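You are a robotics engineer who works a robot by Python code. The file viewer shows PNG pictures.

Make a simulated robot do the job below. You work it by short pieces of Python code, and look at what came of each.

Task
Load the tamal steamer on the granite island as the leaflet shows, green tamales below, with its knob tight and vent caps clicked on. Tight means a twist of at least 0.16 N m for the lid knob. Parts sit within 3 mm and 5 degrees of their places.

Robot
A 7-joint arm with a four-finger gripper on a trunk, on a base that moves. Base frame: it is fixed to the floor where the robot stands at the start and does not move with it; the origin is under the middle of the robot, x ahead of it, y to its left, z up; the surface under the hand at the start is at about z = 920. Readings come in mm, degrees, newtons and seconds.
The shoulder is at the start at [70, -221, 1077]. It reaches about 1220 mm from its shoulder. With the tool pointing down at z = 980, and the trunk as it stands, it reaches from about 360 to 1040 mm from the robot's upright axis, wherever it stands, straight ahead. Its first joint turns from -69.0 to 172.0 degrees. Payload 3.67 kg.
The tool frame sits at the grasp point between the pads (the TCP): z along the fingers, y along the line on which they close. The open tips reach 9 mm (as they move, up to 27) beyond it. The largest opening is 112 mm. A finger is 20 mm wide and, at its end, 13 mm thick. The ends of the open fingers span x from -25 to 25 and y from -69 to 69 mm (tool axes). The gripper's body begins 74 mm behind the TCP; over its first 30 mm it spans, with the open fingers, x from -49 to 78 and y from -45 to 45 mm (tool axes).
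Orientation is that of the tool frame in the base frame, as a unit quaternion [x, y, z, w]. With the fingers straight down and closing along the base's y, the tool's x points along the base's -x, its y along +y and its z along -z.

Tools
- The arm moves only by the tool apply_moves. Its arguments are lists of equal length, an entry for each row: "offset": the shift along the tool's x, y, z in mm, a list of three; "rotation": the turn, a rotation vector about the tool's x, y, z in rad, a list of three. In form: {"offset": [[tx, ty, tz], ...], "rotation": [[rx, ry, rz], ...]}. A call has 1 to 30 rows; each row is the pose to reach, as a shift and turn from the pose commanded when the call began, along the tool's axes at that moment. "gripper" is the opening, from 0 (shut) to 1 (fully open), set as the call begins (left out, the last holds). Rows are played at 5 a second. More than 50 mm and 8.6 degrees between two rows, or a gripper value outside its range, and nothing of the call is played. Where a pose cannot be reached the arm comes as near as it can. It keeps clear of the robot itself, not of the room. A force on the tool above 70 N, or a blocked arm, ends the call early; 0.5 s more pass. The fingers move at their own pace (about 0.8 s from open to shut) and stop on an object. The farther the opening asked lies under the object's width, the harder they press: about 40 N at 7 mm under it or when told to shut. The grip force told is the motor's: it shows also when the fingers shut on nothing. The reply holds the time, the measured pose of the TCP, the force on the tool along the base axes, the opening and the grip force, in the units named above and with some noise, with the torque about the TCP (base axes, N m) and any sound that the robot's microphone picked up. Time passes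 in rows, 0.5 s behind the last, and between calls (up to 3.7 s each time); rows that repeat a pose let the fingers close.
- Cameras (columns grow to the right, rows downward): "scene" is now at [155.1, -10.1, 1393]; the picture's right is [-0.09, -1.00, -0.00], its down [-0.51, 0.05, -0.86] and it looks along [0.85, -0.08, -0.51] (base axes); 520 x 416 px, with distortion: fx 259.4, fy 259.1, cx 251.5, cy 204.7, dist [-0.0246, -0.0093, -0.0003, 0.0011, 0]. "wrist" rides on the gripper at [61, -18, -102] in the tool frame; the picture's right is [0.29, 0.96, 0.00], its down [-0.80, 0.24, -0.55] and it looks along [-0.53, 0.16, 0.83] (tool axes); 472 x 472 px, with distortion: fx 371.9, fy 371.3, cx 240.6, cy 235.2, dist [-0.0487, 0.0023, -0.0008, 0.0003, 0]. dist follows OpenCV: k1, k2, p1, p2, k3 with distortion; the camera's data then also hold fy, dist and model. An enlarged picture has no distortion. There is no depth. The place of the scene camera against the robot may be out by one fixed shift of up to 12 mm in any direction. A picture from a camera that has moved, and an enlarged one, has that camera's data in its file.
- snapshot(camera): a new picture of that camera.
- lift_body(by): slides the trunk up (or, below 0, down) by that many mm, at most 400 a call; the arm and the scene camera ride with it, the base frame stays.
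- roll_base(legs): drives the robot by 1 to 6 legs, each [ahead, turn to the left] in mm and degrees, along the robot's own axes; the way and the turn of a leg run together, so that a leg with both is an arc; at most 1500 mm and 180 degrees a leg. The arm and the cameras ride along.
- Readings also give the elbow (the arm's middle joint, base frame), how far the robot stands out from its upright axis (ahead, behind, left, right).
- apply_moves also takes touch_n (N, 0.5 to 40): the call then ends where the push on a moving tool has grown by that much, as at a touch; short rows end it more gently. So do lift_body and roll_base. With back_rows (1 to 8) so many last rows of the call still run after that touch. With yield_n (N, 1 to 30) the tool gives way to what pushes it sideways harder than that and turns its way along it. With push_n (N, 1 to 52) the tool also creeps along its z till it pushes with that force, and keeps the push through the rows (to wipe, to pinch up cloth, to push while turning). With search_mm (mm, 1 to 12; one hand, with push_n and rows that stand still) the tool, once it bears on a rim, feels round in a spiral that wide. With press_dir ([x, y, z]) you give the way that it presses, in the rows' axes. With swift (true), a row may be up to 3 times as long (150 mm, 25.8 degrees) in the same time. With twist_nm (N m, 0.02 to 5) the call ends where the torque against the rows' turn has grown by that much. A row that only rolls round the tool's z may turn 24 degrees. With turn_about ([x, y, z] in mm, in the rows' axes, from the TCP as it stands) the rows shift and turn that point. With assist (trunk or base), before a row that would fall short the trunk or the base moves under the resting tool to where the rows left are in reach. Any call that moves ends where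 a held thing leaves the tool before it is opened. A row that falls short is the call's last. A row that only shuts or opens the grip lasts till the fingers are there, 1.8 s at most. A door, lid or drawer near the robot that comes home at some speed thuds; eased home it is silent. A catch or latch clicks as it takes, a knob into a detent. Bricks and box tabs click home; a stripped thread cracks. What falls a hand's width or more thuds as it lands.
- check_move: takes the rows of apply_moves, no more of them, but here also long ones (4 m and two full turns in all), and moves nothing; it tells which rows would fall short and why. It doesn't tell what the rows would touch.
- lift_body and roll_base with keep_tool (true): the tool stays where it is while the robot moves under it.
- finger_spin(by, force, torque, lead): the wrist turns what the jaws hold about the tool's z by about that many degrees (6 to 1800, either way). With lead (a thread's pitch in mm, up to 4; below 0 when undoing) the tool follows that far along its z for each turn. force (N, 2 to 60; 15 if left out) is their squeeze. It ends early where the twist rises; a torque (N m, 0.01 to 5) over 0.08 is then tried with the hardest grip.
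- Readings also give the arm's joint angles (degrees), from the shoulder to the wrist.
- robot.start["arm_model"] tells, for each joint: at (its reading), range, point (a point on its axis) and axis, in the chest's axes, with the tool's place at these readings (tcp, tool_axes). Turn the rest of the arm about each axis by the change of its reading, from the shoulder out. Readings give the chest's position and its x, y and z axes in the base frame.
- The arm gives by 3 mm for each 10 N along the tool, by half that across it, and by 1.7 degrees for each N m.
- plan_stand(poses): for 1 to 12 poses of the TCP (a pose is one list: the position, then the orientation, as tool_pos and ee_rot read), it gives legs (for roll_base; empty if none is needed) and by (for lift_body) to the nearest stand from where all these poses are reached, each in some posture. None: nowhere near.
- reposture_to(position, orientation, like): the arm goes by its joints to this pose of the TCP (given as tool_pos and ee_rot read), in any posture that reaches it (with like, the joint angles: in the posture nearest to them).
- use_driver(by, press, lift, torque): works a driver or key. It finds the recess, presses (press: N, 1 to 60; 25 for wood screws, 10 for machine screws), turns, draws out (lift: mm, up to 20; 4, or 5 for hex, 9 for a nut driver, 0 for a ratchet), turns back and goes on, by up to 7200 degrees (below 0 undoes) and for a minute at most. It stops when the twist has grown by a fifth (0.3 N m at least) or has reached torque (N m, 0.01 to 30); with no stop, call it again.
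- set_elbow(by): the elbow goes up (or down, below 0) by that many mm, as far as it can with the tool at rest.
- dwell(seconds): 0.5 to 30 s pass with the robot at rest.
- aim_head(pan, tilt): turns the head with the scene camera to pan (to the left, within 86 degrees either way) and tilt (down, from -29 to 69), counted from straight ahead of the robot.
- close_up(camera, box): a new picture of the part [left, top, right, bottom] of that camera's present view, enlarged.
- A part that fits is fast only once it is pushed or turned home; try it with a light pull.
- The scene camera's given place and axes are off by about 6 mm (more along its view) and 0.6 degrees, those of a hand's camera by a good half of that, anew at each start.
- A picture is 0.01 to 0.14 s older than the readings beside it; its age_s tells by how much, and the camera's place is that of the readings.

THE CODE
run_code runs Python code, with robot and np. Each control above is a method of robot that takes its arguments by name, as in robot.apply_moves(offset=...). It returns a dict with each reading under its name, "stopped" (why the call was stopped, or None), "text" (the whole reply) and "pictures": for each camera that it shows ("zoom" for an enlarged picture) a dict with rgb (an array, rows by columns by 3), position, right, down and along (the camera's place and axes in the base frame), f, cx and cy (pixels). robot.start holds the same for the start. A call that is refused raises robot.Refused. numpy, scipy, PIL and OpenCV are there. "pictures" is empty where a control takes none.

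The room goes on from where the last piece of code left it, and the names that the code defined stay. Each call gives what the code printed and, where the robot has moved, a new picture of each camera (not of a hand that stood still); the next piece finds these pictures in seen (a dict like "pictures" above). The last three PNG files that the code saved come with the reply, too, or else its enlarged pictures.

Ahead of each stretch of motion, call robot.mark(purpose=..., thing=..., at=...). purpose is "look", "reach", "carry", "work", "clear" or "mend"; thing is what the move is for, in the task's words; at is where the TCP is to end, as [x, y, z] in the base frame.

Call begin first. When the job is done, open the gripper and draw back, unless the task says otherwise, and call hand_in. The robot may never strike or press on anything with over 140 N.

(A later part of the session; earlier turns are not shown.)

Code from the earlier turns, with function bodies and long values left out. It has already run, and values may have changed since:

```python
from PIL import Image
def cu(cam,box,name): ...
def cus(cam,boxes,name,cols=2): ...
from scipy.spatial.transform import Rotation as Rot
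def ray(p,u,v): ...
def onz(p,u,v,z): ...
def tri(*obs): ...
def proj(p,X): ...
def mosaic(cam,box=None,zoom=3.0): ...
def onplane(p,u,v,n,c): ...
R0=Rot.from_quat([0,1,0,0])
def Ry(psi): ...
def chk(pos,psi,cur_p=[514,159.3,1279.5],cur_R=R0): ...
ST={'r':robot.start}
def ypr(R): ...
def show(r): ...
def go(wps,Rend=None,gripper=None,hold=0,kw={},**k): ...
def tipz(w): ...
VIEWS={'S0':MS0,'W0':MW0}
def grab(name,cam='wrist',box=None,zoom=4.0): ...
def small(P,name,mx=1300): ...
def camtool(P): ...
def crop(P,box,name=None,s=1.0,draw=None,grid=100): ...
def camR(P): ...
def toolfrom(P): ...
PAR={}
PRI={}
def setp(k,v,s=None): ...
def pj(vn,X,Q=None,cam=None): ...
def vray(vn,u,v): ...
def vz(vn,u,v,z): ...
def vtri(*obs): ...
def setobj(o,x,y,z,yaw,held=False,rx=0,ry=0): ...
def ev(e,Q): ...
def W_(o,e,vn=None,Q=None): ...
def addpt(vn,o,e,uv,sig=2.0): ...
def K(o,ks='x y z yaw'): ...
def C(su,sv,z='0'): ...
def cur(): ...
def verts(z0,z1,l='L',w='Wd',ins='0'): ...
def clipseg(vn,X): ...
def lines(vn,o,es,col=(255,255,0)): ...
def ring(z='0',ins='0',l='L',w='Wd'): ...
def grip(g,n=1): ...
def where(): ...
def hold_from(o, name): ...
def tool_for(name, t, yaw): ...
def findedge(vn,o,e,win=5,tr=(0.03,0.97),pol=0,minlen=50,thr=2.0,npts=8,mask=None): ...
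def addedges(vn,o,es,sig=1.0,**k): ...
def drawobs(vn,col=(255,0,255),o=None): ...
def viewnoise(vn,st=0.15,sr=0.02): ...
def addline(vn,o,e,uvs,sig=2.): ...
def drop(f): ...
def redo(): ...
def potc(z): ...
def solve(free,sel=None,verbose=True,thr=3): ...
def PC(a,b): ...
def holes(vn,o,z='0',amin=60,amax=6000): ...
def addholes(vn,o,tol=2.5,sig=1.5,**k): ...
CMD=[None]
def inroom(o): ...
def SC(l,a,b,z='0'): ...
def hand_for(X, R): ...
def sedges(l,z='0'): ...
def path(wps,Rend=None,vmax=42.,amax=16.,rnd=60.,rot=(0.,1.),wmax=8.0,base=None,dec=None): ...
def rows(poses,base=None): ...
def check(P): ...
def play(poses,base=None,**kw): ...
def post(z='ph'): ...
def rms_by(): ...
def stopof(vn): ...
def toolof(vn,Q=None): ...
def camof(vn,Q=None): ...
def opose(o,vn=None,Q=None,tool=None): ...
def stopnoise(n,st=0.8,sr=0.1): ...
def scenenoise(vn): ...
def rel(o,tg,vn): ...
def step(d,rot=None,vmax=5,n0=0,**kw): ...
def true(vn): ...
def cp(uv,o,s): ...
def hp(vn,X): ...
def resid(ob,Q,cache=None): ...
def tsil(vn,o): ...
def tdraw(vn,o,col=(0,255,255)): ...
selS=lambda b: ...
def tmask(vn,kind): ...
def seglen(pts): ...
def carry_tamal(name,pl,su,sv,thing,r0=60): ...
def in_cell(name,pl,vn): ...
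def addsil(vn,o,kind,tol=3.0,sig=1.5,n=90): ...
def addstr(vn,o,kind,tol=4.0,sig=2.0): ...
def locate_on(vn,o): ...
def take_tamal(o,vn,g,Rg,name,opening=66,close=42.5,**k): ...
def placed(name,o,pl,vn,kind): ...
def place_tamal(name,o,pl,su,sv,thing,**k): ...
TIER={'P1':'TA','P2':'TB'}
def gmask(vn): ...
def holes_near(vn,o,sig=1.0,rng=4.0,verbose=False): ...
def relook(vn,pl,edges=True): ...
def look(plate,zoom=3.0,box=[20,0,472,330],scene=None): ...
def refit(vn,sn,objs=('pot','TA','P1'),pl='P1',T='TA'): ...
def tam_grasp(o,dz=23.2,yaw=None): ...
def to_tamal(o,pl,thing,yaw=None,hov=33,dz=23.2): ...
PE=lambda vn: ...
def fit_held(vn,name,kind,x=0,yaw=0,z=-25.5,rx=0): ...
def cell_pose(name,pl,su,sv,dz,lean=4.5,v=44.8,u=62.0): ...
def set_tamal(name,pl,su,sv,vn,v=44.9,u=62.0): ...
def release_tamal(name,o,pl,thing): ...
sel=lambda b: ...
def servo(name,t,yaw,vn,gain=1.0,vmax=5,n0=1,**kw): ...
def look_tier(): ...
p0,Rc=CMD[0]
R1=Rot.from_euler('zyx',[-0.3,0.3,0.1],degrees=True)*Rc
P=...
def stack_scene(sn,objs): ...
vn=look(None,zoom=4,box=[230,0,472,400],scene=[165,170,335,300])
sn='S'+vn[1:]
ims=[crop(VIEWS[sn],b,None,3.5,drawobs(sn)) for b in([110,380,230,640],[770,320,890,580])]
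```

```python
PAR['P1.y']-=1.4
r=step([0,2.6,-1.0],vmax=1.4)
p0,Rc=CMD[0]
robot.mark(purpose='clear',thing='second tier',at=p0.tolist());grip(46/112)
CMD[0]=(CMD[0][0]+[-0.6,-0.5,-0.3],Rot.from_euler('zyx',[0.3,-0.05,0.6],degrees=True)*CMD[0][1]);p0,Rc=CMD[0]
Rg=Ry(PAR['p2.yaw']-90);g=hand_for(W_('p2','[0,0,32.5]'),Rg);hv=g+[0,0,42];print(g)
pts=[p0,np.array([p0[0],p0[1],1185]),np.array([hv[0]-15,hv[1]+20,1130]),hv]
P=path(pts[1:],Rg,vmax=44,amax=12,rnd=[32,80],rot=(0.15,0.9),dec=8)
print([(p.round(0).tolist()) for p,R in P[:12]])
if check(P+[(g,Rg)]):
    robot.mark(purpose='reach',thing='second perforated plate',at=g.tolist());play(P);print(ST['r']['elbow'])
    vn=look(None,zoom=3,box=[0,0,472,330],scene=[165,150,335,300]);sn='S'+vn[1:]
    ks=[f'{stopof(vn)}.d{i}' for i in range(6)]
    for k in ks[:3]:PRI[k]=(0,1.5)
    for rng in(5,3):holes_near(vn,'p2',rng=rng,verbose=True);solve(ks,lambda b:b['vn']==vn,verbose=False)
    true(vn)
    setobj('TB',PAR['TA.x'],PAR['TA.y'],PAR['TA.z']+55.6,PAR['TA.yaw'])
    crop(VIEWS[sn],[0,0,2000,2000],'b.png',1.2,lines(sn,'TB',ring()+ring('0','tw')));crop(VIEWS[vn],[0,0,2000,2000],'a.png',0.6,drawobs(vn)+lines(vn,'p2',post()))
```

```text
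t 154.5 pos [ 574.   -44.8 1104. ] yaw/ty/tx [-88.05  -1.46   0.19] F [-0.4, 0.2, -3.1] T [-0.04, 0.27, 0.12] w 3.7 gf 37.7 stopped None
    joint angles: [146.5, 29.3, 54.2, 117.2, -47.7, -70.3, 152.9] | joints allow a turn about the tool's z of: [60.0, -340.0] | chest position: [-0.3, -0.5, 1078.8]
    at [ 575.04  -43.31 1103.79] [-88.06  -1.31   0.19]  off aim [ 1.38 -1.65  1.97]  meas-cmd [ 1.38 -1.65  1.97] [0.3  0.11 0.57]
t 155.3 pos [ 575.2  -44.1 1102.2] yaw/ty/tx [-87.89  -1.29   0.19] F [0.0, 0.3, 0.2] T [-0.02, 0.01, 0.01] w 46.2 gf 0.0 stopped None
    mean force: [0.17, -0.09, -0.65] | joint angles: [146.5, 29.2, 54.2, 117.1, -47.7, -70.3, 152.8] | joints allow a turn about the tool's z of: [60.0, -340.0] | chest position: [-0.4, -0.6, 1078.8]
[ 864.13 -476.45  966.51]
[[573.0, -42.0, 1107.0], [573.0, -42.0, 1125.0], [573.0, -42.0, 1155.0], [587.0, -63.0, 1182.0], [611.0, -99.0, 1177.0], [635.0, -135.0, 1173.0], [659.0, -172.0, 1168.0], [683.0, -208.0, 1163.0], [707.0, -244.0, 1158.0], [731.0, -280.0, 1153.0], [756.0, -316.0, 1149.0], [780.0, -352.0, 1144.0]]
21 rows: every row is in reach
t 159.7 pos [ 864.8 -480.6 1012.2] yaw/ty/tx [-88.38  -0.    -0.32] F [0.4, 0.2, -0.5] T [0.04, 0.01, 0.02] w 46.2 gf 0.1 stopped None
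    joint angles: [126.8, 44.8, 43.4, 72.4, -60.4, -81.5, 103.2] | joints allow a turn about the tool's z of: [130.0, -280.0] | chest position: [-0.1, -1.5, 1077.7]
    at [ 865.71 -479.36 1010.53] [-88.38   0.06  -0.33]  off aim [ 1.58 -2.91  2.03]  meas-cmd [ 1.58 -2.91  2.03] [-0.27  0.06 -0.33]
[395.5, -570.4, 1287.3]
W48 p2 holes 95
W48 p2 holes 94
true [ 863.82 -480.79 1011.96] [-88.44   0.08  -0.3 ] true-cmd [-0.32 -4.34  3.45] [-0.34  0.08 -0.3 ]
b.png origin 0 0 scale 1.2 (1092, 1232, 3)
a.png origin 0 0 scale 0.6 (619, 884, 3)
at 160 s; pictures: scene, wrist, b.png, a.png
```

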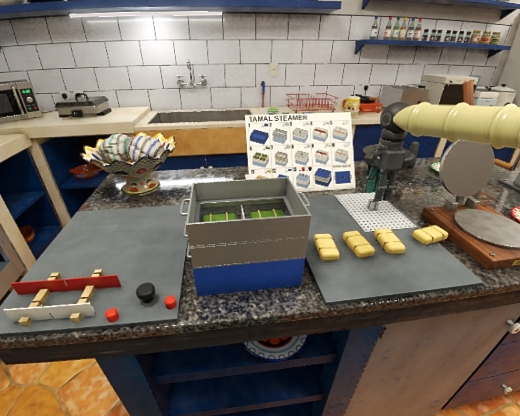

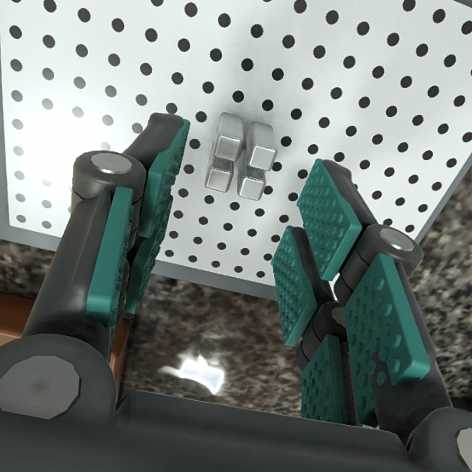

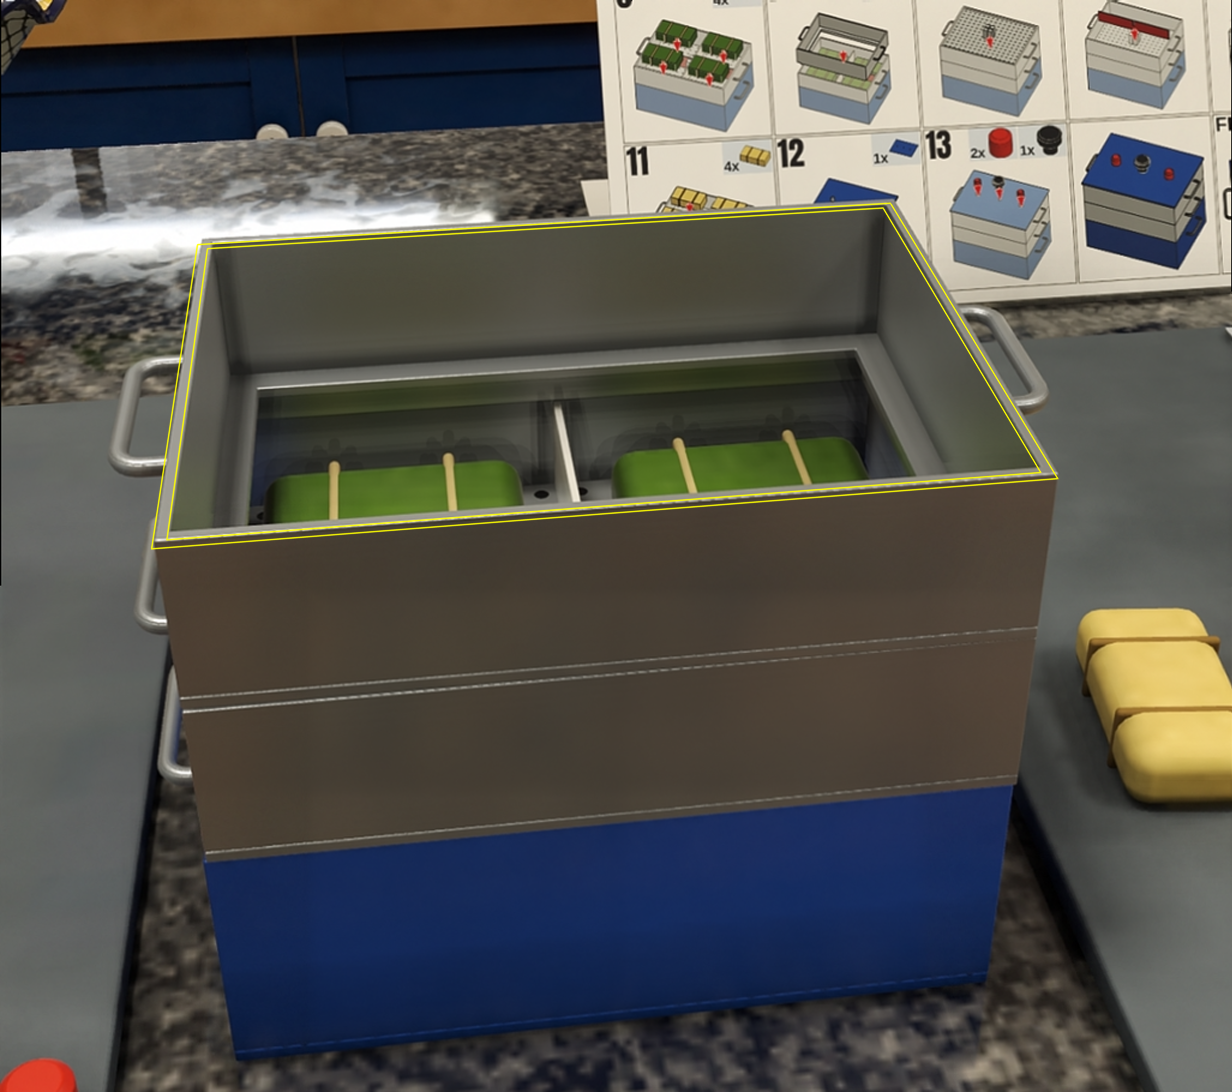

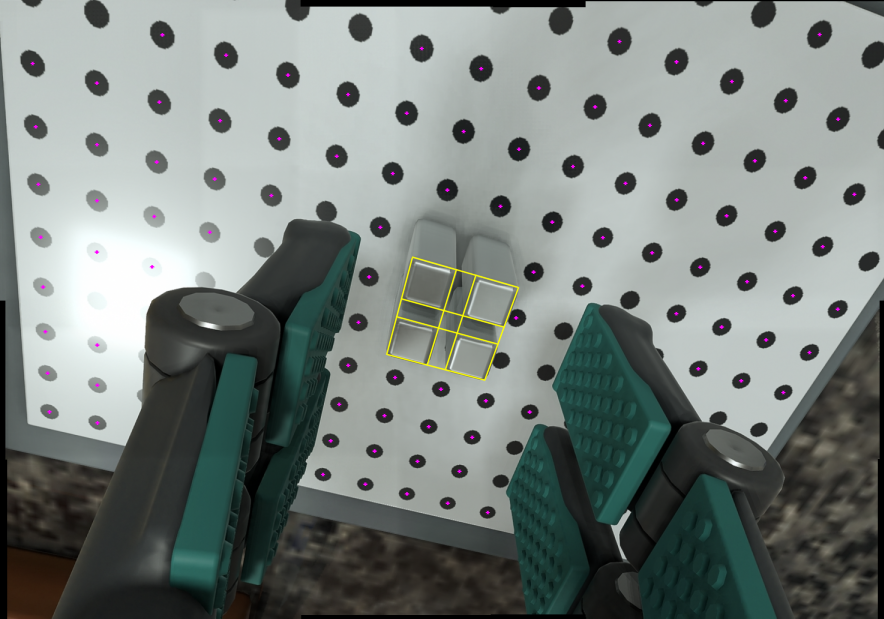

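```python
import inspect
from PIL import Image
a=robot.snapshot(camera='scene')['pictures']['scene']['rgb'];b=robot.snapshot(camera='wrist')['pictures']['wrist']['rgb']
Image.fromarray(a).resize((1040,832),Image.LANCZOS).save('s.png');Image.fromarray(b).resize((944,944),Image.LANCZOS).save('w.png')
print(CMD[0][0],ypr(CMD[0][1]));where();true(vn)
print({k:round(v,2) for k,v in PAR.items() if '.d' not in k})
```

```text
[ 864.13 -476.45 1008.51] [-88.1   0.   -0. ]
settled [ 865.71 -479.36 1010.53] [-88.38   0.06  -0.33]
true [ 863.82 -480.79 1011.96] [-88.44   0.08  -0.3 ] true-cmd [-0.32 -4.34  3.45] [-0.34  0.08 -0.3 ]
{'wrist0': 2.59, 'wrist3': -0.0, 'scene0': -2.99, 'scene3': 0.32, 'wrist1': -4.94, 'wrist4': -0.02, 'scene1': -1.9, 'scene4': -0.26, 'wrist2': 0.91, 'wrist5': -0.0, 'scene2': 9.89, 'scene5': 0.04, 'L': 240.34, 'Wd': 179.84, 'tw': 3.57, 'Hp': 84.73, 'Ht': 55.18, 'LL': 246.62, 'LW': 185.93, 'vy': 70.37, 'vh': 12.51, 'pot.x': 662.26, 'pot.y': -37.71, 'pot.z': 1002.97, 'pot.yaw': 91.97, 'pot.rx': 0.0, 'pot.ry': 0.0, 'tA.x': 816.67, 'tA.y': 221.36, 'tA.z': 997.02, 'tA.yaw': 2.02, 'tA.rx': 0.0, 'tA.ry': 0.0, 'tB.x': 810.1, 'tB.y': 415.6, 'tB.z': 996.96, 'tB.yaw': 2.04, 'tB.rx': 0.0, 'tB.ry': 0.0, 'lid.x': 902.9, 'lid.y': -29.7, 'lid.z': 933.33, 'lid.yaw': 92.0, 'lid.rx': 0.0, 'lid.ry': 0.0, 'hand.x': 0.48, 'hand.y': 0.88, 'hand.z': 0.0, 'hand.yaw': 0.0, 'hand.rx': 0.0, 'hand.ry': 0.0, 'xo': 24.65, 'xi': 5.37, 'hw1': 19.0, 'zt1': -25.96, 'zp1': 17.53, 'ky1': 30.06, 'kz1': 22.71, 'kx': 26.32, 'py': 28.0, 'pz': 77.0, 'led': 10.55, 'zl': -51.54, 'hA.x': -1.3, 'hA.y': 89.73, 'hA.z': 6.29, 'hA.yaw': -0.0, 'hA.rx': -1.34, 'hA.ry': -0.42, 'hw1t': 17.32, 'twp': 3.7, 'PL': 230.22, 'PW': 170.12, 'p1.x': 858.76, 'p1.y': -286.55, 'p1.z': 933.4, 'p1.yaw': 1.91, 'p1.rx': 0.0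, 'p1.ry': 0.0, 'p2.x': 865.03, 'p2.y': -476.9, 'p2.z': 934.01, 'p2.yaw': 1.9, 'p2.rx': 0.0, 'p2.ry': 0.0, 'TA.x': 661.73, 'TA.y': -38.16, 'TA.z': 1058.45, 'TA.yaw': 92.36, 'TA.rx': 0.0, 'TA.ry': 0.0, 'hp1.x': 2.92, 'hp1.y': 0.97, 'hp1.z': -34.14, 'hp1.yaw': 90.22, 'hp1.rx': 0.1, 'hp1.ry': -0.18, 'P1.x': 661.5, 'P1.y': -37.45, 'P1.z': 1009.78, 'P1.yaw': 92.33, 'P1.rx': 0.0, 'P1.ry': 0.0, 'RL': 227.81, 'SL': 167.95, 'sh': 35.79, 'st': 2.6, 'w1.x': 523.26, 'w1.y': 363.74, 'w1.z': 968.44, 'w1.yaw': 92.01, 'w1.rx': 0.0, 'w1.ry': 0.0, 'w2.x': 559.17, 'w2.y': 364.68, 'w2.z': 968.84, 'w2.yaw': 91.97, 'w2.rx': 0.0, 'w2.ry': 0.0, 'r1.x': 595.34, 'r1.y': 365.9, 'r1.z': 968.68, 'r1.yaw': 91.95, 'r1.rx': 0.0, 'r1.ry': 0.0, 'r2.x': 631.87, 'r2.y': 367.3, 'r2.z': 969.89, 'r2.yaw': 91.84, 'r2.rx': 0.0, 'r2.ry': 0.0, 'nw': 4.67, 'hr2.x': -44.75, 'hr2.y': 1.09, 'hr2.z': -8.17, 'hr2.yaw': 179.88, 'hr2.rx': -0.29, 'hr2.ry': -0.13, 'ph': 32.0, 'R1.x': 662.54, 'R1.y': -37.35, 'R1.z': 1045.82, 'R1.yaw': 91.93, 'R1.rx': 0.0, 'R1.ry': 0.0, 'hw2.x': -42.12, 'hw2.y': 0.92, 'hw2.z': -8.78, 'hw2.yaw': 179.97, 'hw2.rx': 0.06, 'hw2.ry': -0.02, 'TL': 90.6, 'TW': 46.8, 'TH': 26.2, 'TR': 9.6, 'g1.x': 573.35, 'g1.y': -255.68, 'g1.z': 943.98, 'g1.yaw': 7.0, 'g1.rx': 0.0, 'g1.ry': 0.0, 'g2.x': 576.38, 'g2.y': -345.83, 'g2.z': 944.02, 'g2.yaw': -2.03, 'g2.rx': 0.0, 'g2.ry': 0.0, 'g3.x': 579.62, 'g3.y': -436.26, 'g3.z': 943.87, 'g3.yaw': 3.59, 'g3.rx': 0.0, 'g3.ry': 0.0, 'g4.x': 592.12, 'g4.y': -600.34, 'g4.z': 940.07, 'g4.yaw': -5.69, 'g4.rx': 16.37, 'g4.ry': 0.71, 'y1.x': 680.02, 'y1.y': -252.18, 'y1.z': 944.12, 'y1.yaw': -3.98, 'y1.rx': 0.0, 'y1.ry': 0.0, 'y2.x': 683.15, 'y2.y': -342.23, 'y2.z': 944.09, 'y2.yaw': 7.0, 'y2.rx': 0.0, 'y2.ry': 0.0, 'y3.x': 686.39, 'y3.y': -432.34, 'y3.z': 944.08, 'y3.yaw': -2.07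, 'y3.rx': 0.0, 'y3.ry': 0.0, 'y4.x': 699.99, 'y4.y': -564.81, 'y4.z': 944.04, 'y4.yaw': 102.74, 'y4.rx': 0.0, 'y4.ry': 0.0, 'WS1.x': 663.52, 'WS1.y': -37.24, 'WS1.z': 1046.02, 'WS1.yaw': -177.73, 'WS1.rx': 0.0, 'WS1.ry': 0.0, 'hg1.x': -0.17, 'hg1.y': 1.04, 'hg1.z': -24.77, 'hg1.yaw': -0.45, 'hg1.rx': -0.86, 'hg1.ry': -0.7, 'G1.x': 705.97, 'G1.y': 25.14, 'G1.z': 1022.87, 'G1.yaw': -88.24, 'G1.rx': 0.0, 'G1.ry': 0.0, 'su': 20.05, 'sz': 0, 'tz0': 931.0, 'hg2.x': 0.91, 'hg2.y': 1.0, 'hg2.z': -26.18, 'hg2.yaw': -0.57, 'hg2.rx': -1.65, 'hg2.ry': -1.27, 'G2.x': 708.74, 'G2.y': -97.44, 'G2.z': 1022.87, 'G2.yaw': -88.25, 'G2.rx': 0.0, 'G2.ry': 0.0, 'hg3.x': 2.65, 'hg3.y': 1.27, 'hg3.z': -26.38, 'hg3.yaw': -0.27, 'hg3.rx': -0.83, 'hg3.ry': -1.12, 'G3.x': 615.01, 'G3.y': 24.21, 'G3.z': 1022.88, 'G3.yaw': -87.62, 'G3.rx': 0.0, 'G3.ry': 0.0, 'hg4.x': 0.33, 'hg4.y': 1.18, 'hg4.z': -26.89, 'hg4.yaw': -0.06, 'hg4.rx': -0.49, 'hg4.ry': -1.01, 'G4.x': 619.16, 'G4.y': -99.11, 'G4.z': 1022.88, 'G4.yaw': -87.86, 'G4.rx': 0.0, 'G4.ry': 0.0, 'G1s.x': 704.53, 'G1s.y': 26.47, 'G1s.z': 1022.88, 'G1s.yaw': -87.72, 'G1s.rx': 0.0, 'G1s.ry': 0.0, 'G2s.x': 708.22, 'G2s.y': -95.83, 'G2s.z': 1022.88, 'G2s.yaw': -87.72, 'G2s.rx': 0.0, 'G2s.ry': 0.0, 'G3s.x': 615.6, 'G3s.y': 23.41, 'G3s.z': 1022.88, 'G3s.yaw': -87.53, 'G3s.rx': 0.0, 'G3s.ry': 0.0, 'G4s.x': 620.34, 'G4s.y': -99.06, 'G4s.z': 1022.88, 'G4s.yaw': -87.8, 'G4s.rx': 0.0, 'G4s.ry': 0.0, 'R1s.x': 661.43, 'R1s.y': -36.45, 'R1s.z': 1045.58, 'R1s.yaw': 92.44, 'R1s.rx': 0.0, 'R1s.ry': 0.0, 'W1s.x': 660.98, 'W1s.y': -36.05, 'W1s.z': 1045.58, 'W1s.yaw': 182.49, 'W1s.rx': 0.0, 'W1s.ry': 0.0, 'hB.x': -0.87, 'hB.y': 89.74, 'hB.z': 10.62, 'hB.yaw': 0.04, 'hB.rx': -1.54, 'hB.ry': -0.25, 'tB2.x': 754.51, 'tB2.y': 382.09, 'tB2.z': 1003.87, 'tB2.yaw': -0.18, 'tB2.rx':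 0.0, 'tB2.ry': 4.33, 'G1sw.x': 703.35, 'G1sw.y': 26.63, 'G1sw.z': 1022.88, 'G1sw.yaw': -87.94, 'G1sw.rx': 0.0, 'G1sw.ry': 0.0, 'G2sw.x': 708.24, 'G2sw.y': -95.65, 'G2sw.z': 1022.88, 'G2sw.yaw': -87.61, 'G2sw.rx': 0.0, 'G2sw.ry': 0.0, 'G3sw.x': 615.73, 'G3sw.y': 23.6, 'G3sw.z': 1022.88, 'G3sw.yaw': -87.61, 'G3sw.rx': 0.0, 'G3sw.ry': 0.0, 'TB.x': 661.73, 'TB.y': -38.16, 'TB.z': 1114.05, 'TB.yaw': 92.36, 'TB.rx': 0.0, 'TB.ry': 0.0}
at 160 s; pictures: s.png, w.png
```

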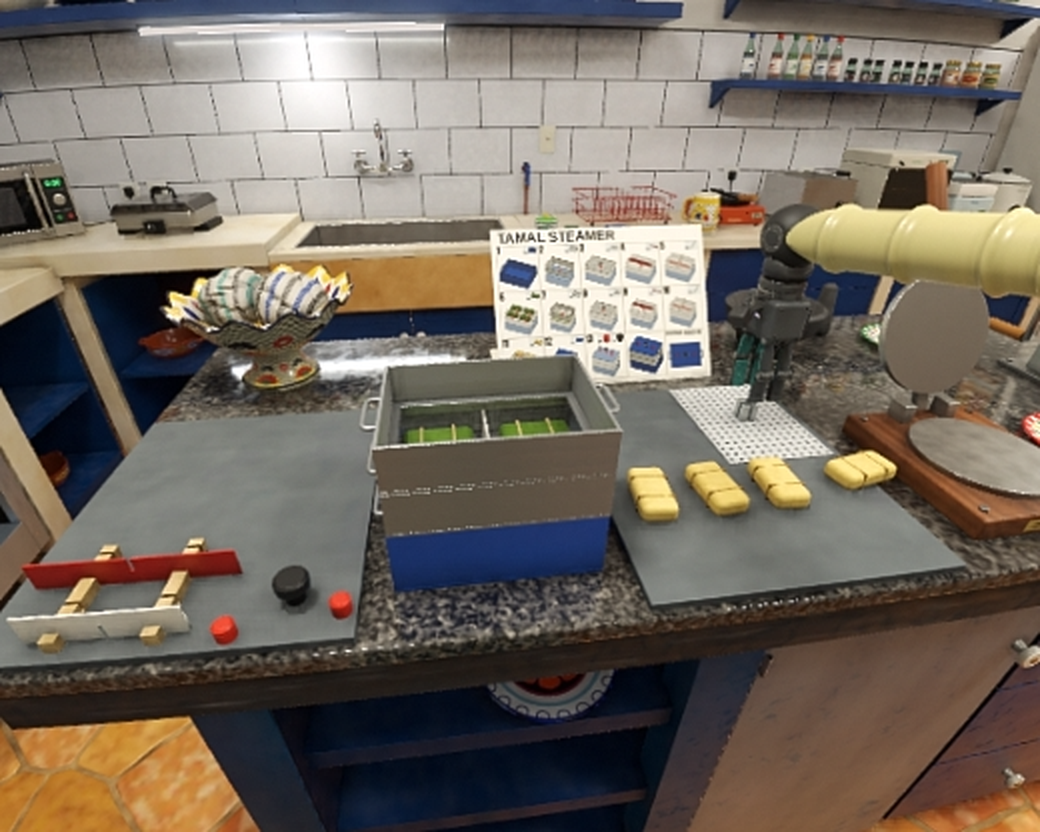

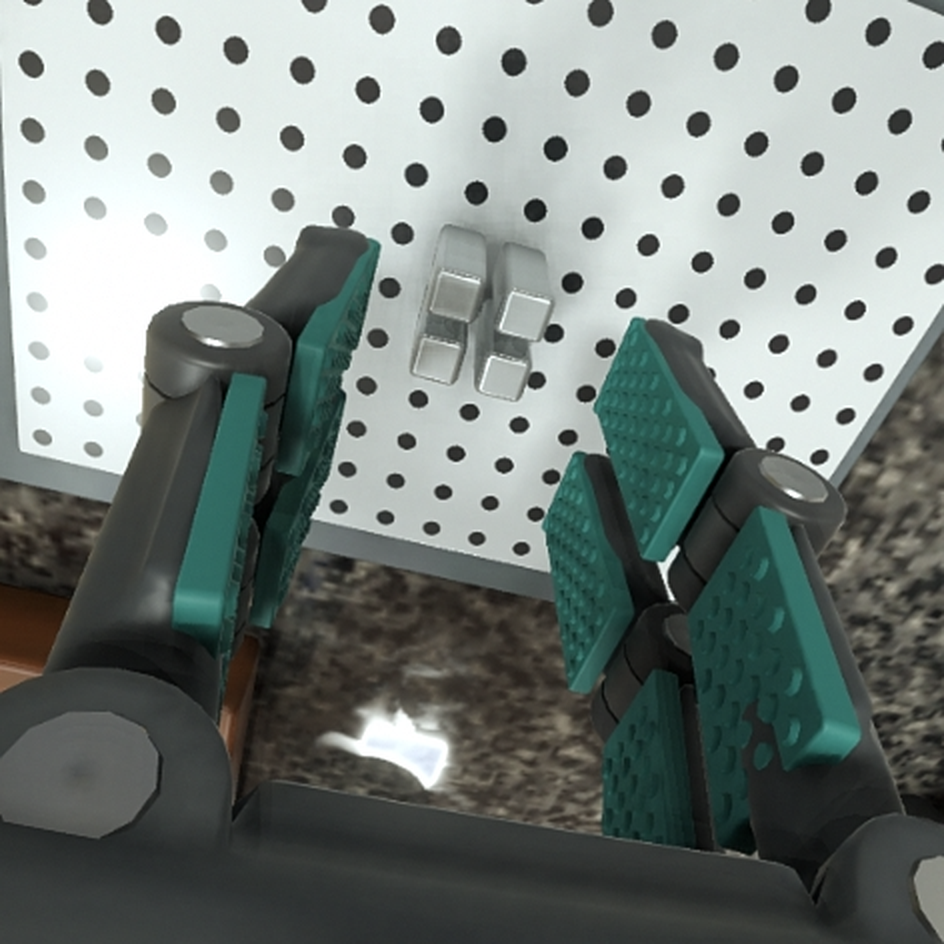

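```python
print(sn,VIEWS[sn]['rgb'].shape, [ (k,round(PAR[k],2)) for k in PAR if k.startswith(sn)])
stack_scene(sn,['TA','TB'])
print([PAR[k] for k in K('TB')],[PAR[k] for k in K('TA')])
crop(VIEWS[sn],[0,0,3000,3000],'a.png',1.0,drawobs(sn))
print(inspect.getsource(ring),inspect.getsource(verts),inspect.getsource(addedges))
```

```text
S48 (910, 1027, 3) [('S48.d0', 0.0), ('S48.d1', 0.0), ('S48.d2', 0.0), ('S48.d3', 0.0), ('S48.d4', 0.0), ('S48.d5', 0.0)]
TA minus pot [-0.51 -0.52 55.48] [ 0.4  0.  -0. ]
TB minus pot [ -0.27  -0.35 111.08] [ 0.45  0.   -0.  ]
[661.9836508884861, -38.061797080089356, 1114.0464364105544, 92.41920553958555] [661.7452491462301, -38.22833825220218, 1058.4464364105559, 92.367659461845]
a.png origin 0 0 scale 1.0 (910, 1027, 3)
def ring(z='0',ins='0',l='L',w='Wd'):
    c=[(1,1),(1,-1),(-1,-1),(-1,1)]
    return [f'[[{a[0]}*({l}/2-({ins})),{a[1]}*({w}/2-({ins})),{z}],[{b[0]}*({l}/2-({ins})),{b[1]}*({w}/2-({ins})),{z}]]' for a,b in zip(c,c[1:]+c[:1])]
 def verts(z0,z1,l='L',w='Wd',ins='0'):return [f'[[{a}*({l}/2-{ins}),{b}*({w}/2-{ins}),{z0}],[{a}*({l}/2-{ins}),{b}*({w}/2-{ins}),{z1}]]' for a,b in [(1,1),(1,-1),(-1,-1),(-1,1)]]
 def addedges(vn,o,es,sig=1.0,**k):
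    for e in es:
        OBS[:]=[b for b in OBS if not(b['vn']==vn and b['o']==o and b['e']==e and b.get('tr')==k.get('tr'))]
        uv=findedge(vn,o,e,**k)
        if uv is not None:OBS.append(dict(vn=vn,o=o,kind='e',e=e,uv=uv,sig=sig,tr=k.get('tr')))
at 160 s; pictures: a.png
```

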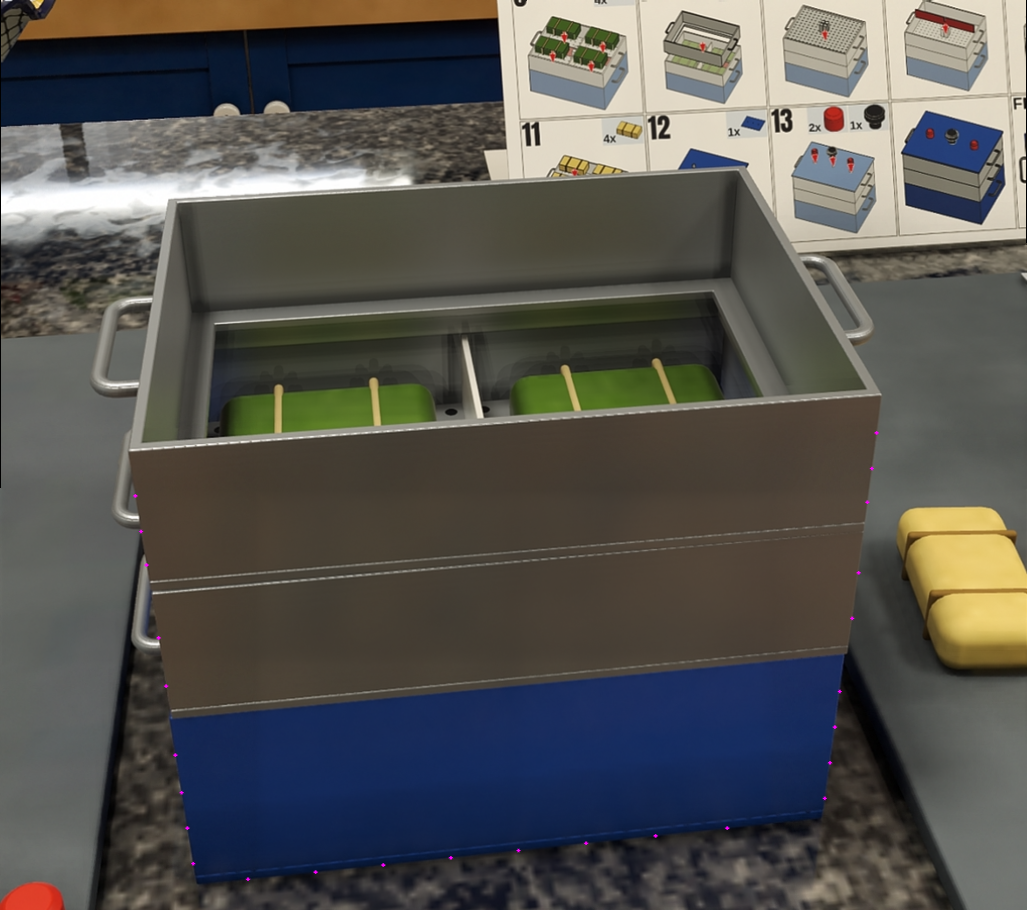

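```python
o='TB'
for k in K(o):PRI[k]=(PAR[k],dict(x=2,y=2,z=0.2,w=0.5)[k[-1]])
for win in (8,4):
    addedges(sn,o,ring()+ring('0','tw'),win=win,minlen=100,tr=(0.1,0.9));solve(K(o),lambda b:b['vn']==sn and b['o']==o,verbose=True);rel(o,'TA',sn)
crop(VIEWS[sn],[60,130,960,760],'a.png',1.5,drawobs(sn))
```

```text
TB.x=661.47±0.26  TB.y=-38.53±0.08  TB.z=1114.00±0.12  TB.yaw=92.09±0.09
n 10 rms 1.86
   big S48 TB e [[-1*(L/2-(tw)),1*(Wd/2-(tw)),0],[1*(L/2-(tw)),1*(Wd/2-(tw)),0]] [-4.11 -4.16 -4.22 -4.2  -4.34 -4.28 -4.24 -4.25]
TB minus TA [-0.28 -0.3  55.55] [-0.28  0.   -0.  ]
TB.x=662.63±0.22  TB.y=-38.50±0.08  TB.z=1114.03±0.12  TB.yaw=92.07±0.08
n 10 rms 1.25
   big S48 TB e [[1*(L/2-(0)),-1*(Wd/2-(0)),0],[-1*(L/2-(0)),-1*(Wd/2-(0)),0]] [3.67 3.61 3.6  3.59 3.53 3.44 3.4  3.41]
TB minus TA [ 0.88 -0.27 55.58] [-0.3  0.  -0. ]
a.png origin 60 130 scale 1.5 (945, 1350, 3)
at 160 s; pictures: a.png
```

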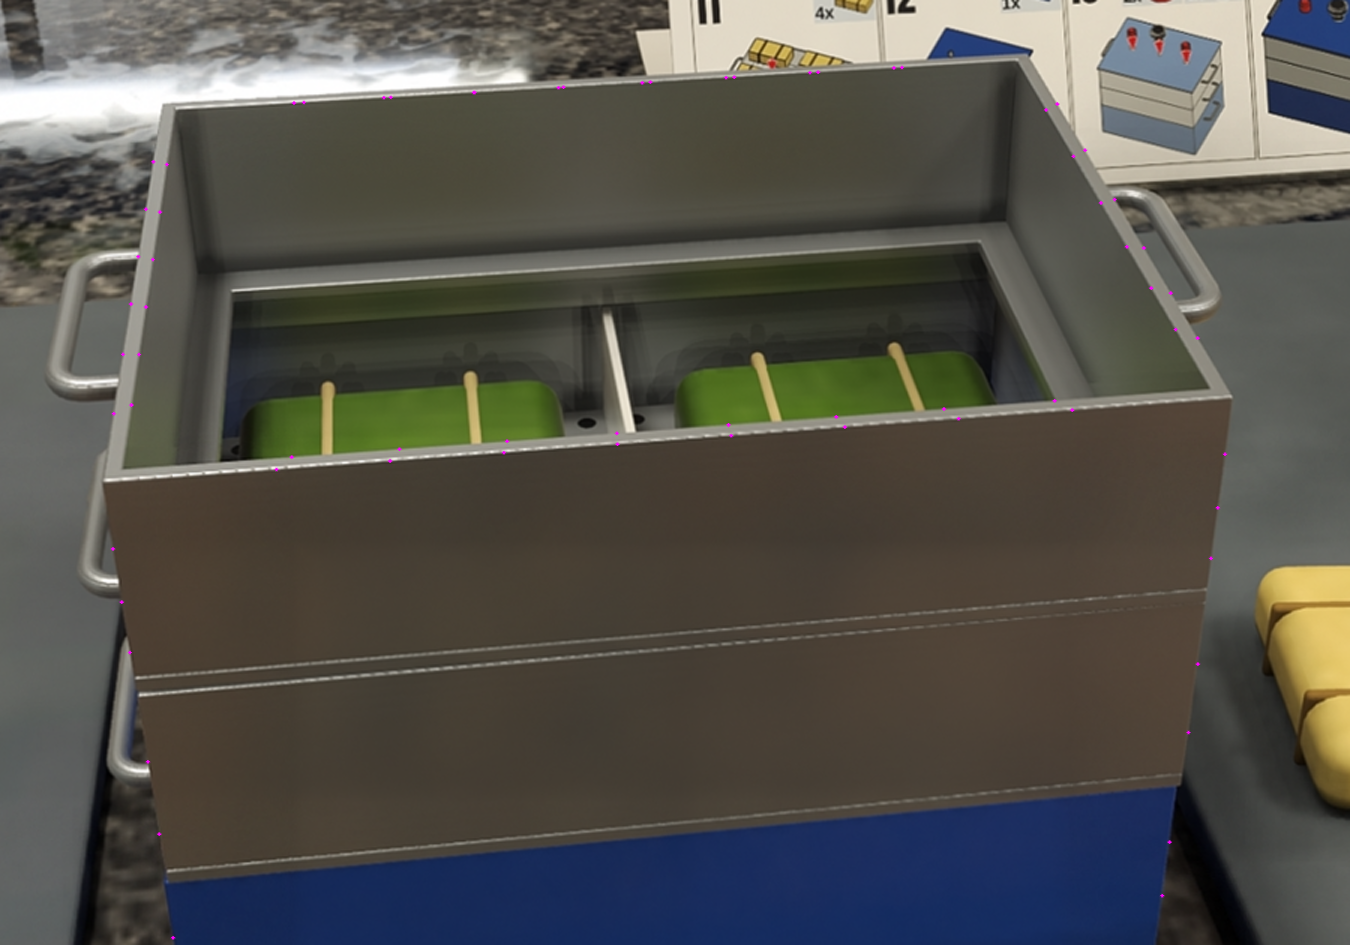

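```python
drop(lambda b:b['vn']==sn and b['o']=='TB' and b['e']==ring()[1])
pt,Rt=true(vn);CMD[0]=(pt.copy(),Rt)
print(g,ypr(Rg))
p0=CMD[0][0];P=path([np.r_[g[:2],p0[2]-18],g],Rg,vmax=12,amax=5,rnd=6,rot=(0,0.5))
check(P);play(P)
vn=look(None,zoom=3,box=[0,0,472,330])
ks=[f'{stopof(vn)}.d{i}' for i in range(6)]
for k in ks[:3]:PRI[k]=(0,2)
for rng in(5,3):holes_near(vn,'p2',rng=rng,verbose=True);solve(ks,lambda b:b['vn']==vn,verbose=False)
true(vn);crop(VIEWS[vn],[0,0,2000,2000],'a.png',0.75,drawobs(vn))
```

```text
true [ 863.82 -480.79 1011.96] [-88.44   0.08  -0.3 ] true-cmd [-0.32 -4.34  3.45] [-0.34  0.08 -0.3 ]
[ 864.13 -476.45  966.51] [-88.1   0.   -0. ]
7 rows: every row is in reach
t 161.3 pos [ 864.6 -477.4  966.9] yaw/ty/tx [-87.89   0.     0.16] F [0.7, 0.4, 0.0] T [0.02, -0.02, -0.02] w 46.2 gf 0.1 stopped None
    joint angles: [124.4, 45.4, 42.9, 74.3, -61.0, -77.8, 103.7] | joints allow a turn about the tool's z of: [130.0, -280.0] | chest position: [-0.1, -1.6, 1078.2]
    at [ 865.44 -474.99  965.19] [-87.82  -0.02   0.2 ]  off aim [ 1.31  1.46 -1.31]  meas-cmd [ 1.31  1.46 -1.31] [ 0.29 -0.02  0.2 ]
W49 p2 holes 51
W49 p2 holes 52
true [ 864.64 -475.49  966.43] [-87.9    0.04   0.22] true-cmd [ 0.51  0.96 -0.08] [0.2  0.04 0.22]
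a.png origin 0 0 scale 0.75 (773, 1106, 3)
at 161 s; pictures: scene, wrist, a.png
```

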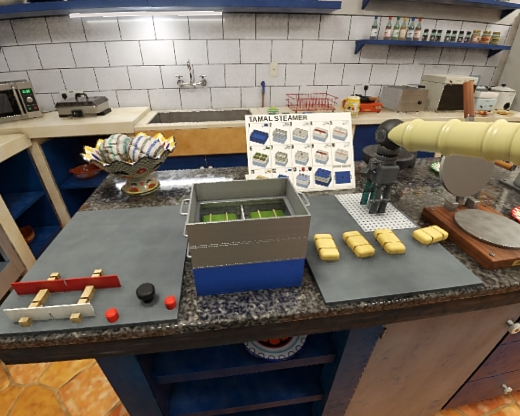

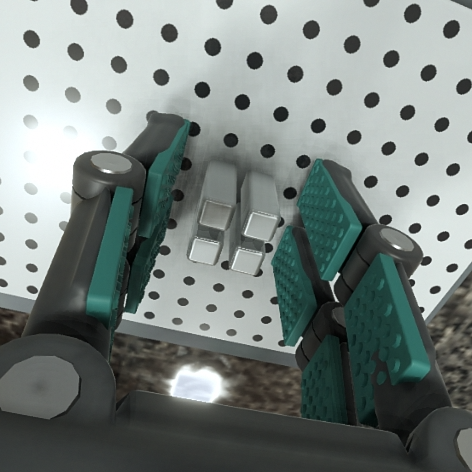

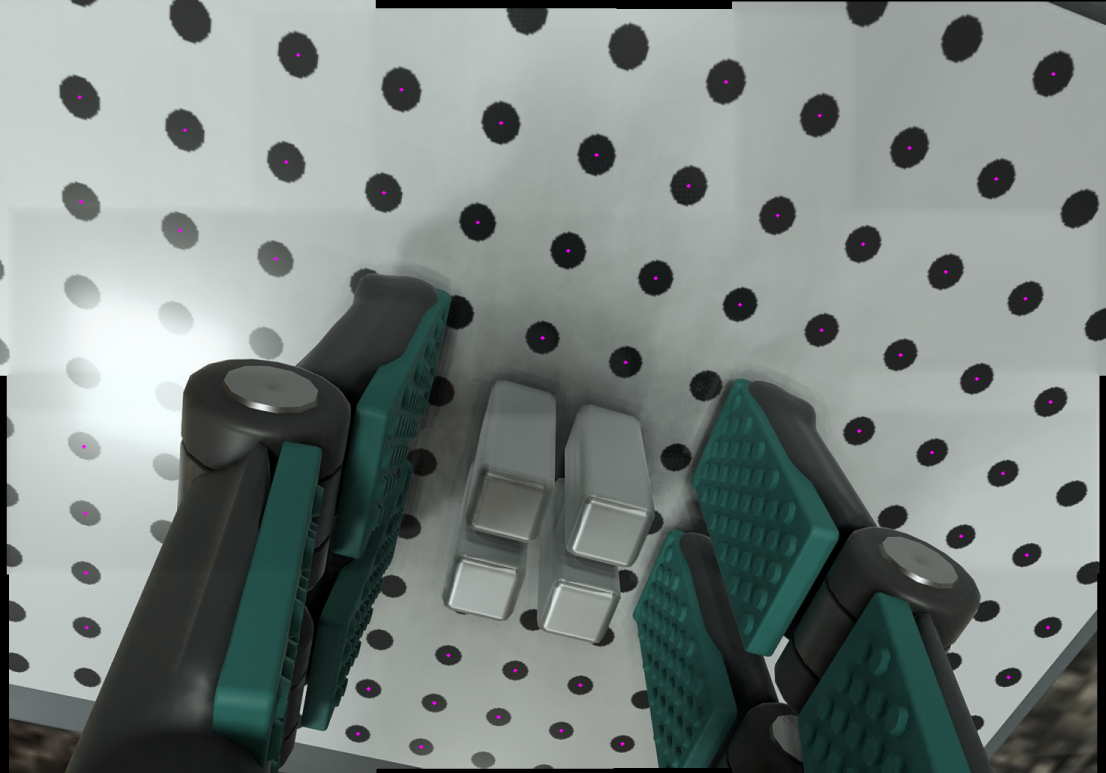

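```python
r=grip(0.0,n=1)
vn=look(None,zoom=3,box=[0,0,472,330])
hold_from('p2','hp2')
for rng in(5,3):
    holes_near(vn,'hp2',rng=rng,verbose=True);solve(K('hp2','x y z yaw rx ry'),lambda b:b['o']=='hp2',verbose=rng<4,thr=99)
print(TIER)
```

```text
t 162.2 pos [ 864.6 -476.6  966.3] yaw/ty/tx [-87.89   0.17   0.16] F [0.4, 0.1, 0.3] T [0.05, 0.04, 0.01] w 26.2 gf 40.2 stopped None
    mean force: [-0.32, 0.13, -0.06] | joint angles: [124.3, 45.3, 42.9, 74.0, -60.9, -77.9, 103.5] | joints allow a turn about the tool's z of: [130.0, -280.0] | chest position: [-0.0, -1.6, 1078.2]
hp2 [  1.88  -0.36 -31.11] 89.70280312198001 [ 0.21 -0.2  -0.  ]
W50 hp2 holes 62
W50 hp2 holes 62
hp2.x=1.84±0.02  hp2.y=0.94±0.02  hp2.z=-31.50±0.04  hp2.yaw=89.82±0.02  hp2.rx=0.14±0.04  hp2.ry=-0.30±0.05
n 1 rms 1.44
{'P1': 'TA', 'P2': 'TB'}
at 162 s; pictures: scene, wrist, 1298_zoom.png, 1299_zoom.png, 1300_zoom.png
```

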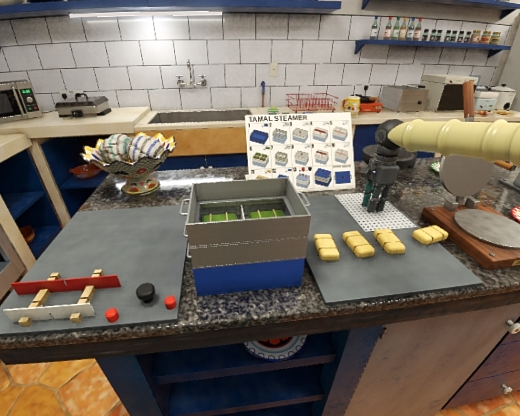

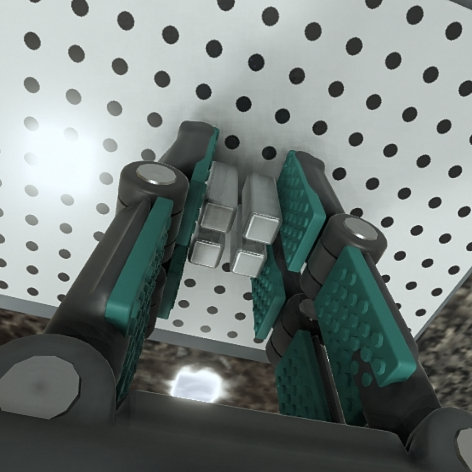

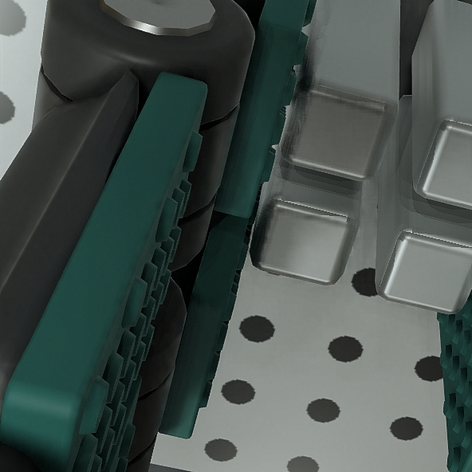

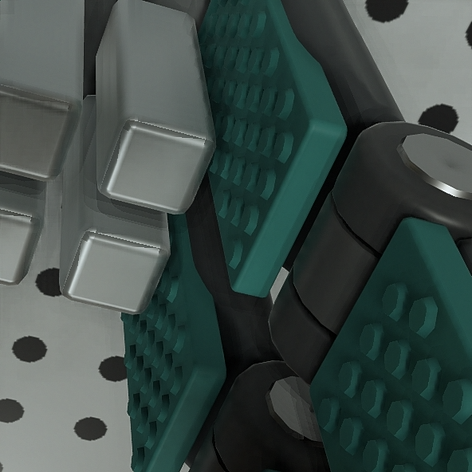

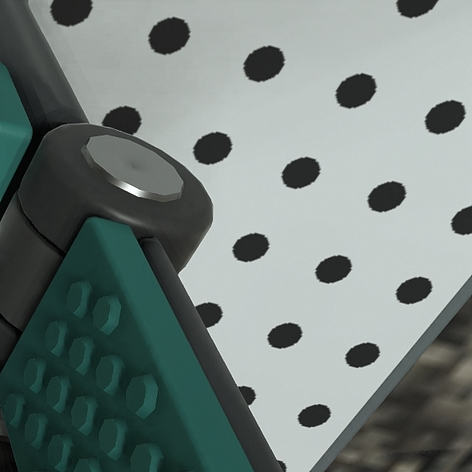

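```python
pT,RT=tool_for('hp2',[PAR['TB.x'],PAR['TB.y'],PAR['TB.z']+18],PAR['TB.yaw']);print(pT,ypr(RT))
p0=CMD[0][0]
pts=[p0,p0+[0,0,90],np.array([815,-370,1186.]),np.array([pT[0],pT[1],1186.]),pT];S=seglen(pts)
P=path(pts[1:],RT,vmax=38,amax=8,rnd=[50,70,18],rot=(70/S[-1],(S[3]-40)/S[-1]),wmax=7,dec=6)
for p,R in P:print(p,ypr(R)[0])
if check(P):
    robot.mark(purpose='carry',thing='second perforated plate',at=(pT-[0,0,18+48.8]).tolist());play(P)
    vn=look(None,zoom=3,box=[0,0,472,400],scene=[165,160,335,300]);sn='S'+vn[1:]
    drop(lambda b:b['o']=='hp2')
    for rng in(5,3):
        holes_near(vn,'hp2',rng=rng,verbose=True);solve(K('hp2','x y z yaw rx ry'),lambda b:b['o']=='hp2',verbose=rng<4,thr=99)
    crop(VIEWS[vn],[0,0,2000,2000],'a.png',0.75,drawobs(vn));crop(VIEWS[sn],[0,0,2000,2000],'b.png',1)
```

```text
[ 660.99  -39.43 1163.54] [ 2.25  0.3  -0.15]
[ 864.13 -476.45  969.93] -88.10414433545853
[ 864.13 -476.45  980.19] -88.10414433545853
[ 864.13 -476.45  997.31] -88.10414433545853
[ 863.81 -475.75 1021.23] -88.10414433545853
[ 860.94 -469.54 1051.18] -86.08793710275914
[ 854.64 -455.88 1079.9 ] -81.72456389608494
[ 845.85 -436.83 1104.7 ] -76.63929330895134
[ 836.7  -417.02 1128.8 ] -70.94822338945765
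[ 827.01 -396.03 1151.6 ] -64.76745115074765
[ 815.63 -371.47 1169.48] -58.21307277157051
[ 802.85 -343.96 1180.98] -51.40118406544378
[ 789.31 -314.85 1185.74] -44.44788114425973
[ 775.58 -285.39 1186.  ] -37.46926113175692
[ 761.85 -255.92 1186.  ] -30.5814227503598
[ 748.12 -226.45 1186.  ] -23.900466629716096
[ 734.39 -196.98 1186.  ] -17.54249526203687
[ 720.66 -167.51 1186.  ] -11.623612630773403
[ 706.93 -138.04 1186.  ] -6.259923627642345
[ 693.2  -108.57 1186.  ] -1.5675334178205844
[ 681.28  -82.98 1186.  ] 1.872757113165138
[ 671.52  -62.04 1186.  ] 2.254426616504235
[ 664.06  -46.03 1183.91] 2.254426616504235
[ 661.1   -39.67 1173.8 ] 2.254426616504235
[ 660.99  -39.43 1166.11] 2.254426616504235
[ 660.99  -39.43 1163.54] 2.254426616504235
25 rows: every row is in reach
t 167.5 pos [ 659.3  -39.2 1162.4] yaw/ty/tx [ 2.41  0.45 -0.24] F [0.0, 0.0, -1.2] T [0.0, -0.05, -0.03] w 26.2 gf 39.8 stopped None
    joint angles: [135.0, 29.7, 67.0, 101.4, -52.0, -86.1, 59.7] | joints allow a turn about the tool's z of: [160.0, -240.0] | chest position: [-0.2, -1.1, 1077.8]
    at [ 661.17  -39.95 1162.72] [ 2.59  0.35 -0.32]  off aim [ 0.19 -0.52 -0.82]  meas-cmd [ 0.19 -0.52 -0.82] [ 0.33  0.06 -0.17]
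W51 hp2 holes 61
W51 hp2 holes 61
hp2.x=1.83±0.02  hp2.y=0.93±0.02  hp2.z=-31.48±0.04  hp2.yaw=89.82±0.02  hp2.rx=0.13±0.04  hp2.ry=-0.25±0.04
n 1 rms 1.67
a.png origin 0 0 scale 0.75 (938, 1106, 3)
b.png origin 0 0 scale 1 (850, 1027, 3)
at 168 s; pictures: scene, wrist, a.png, b.png
```

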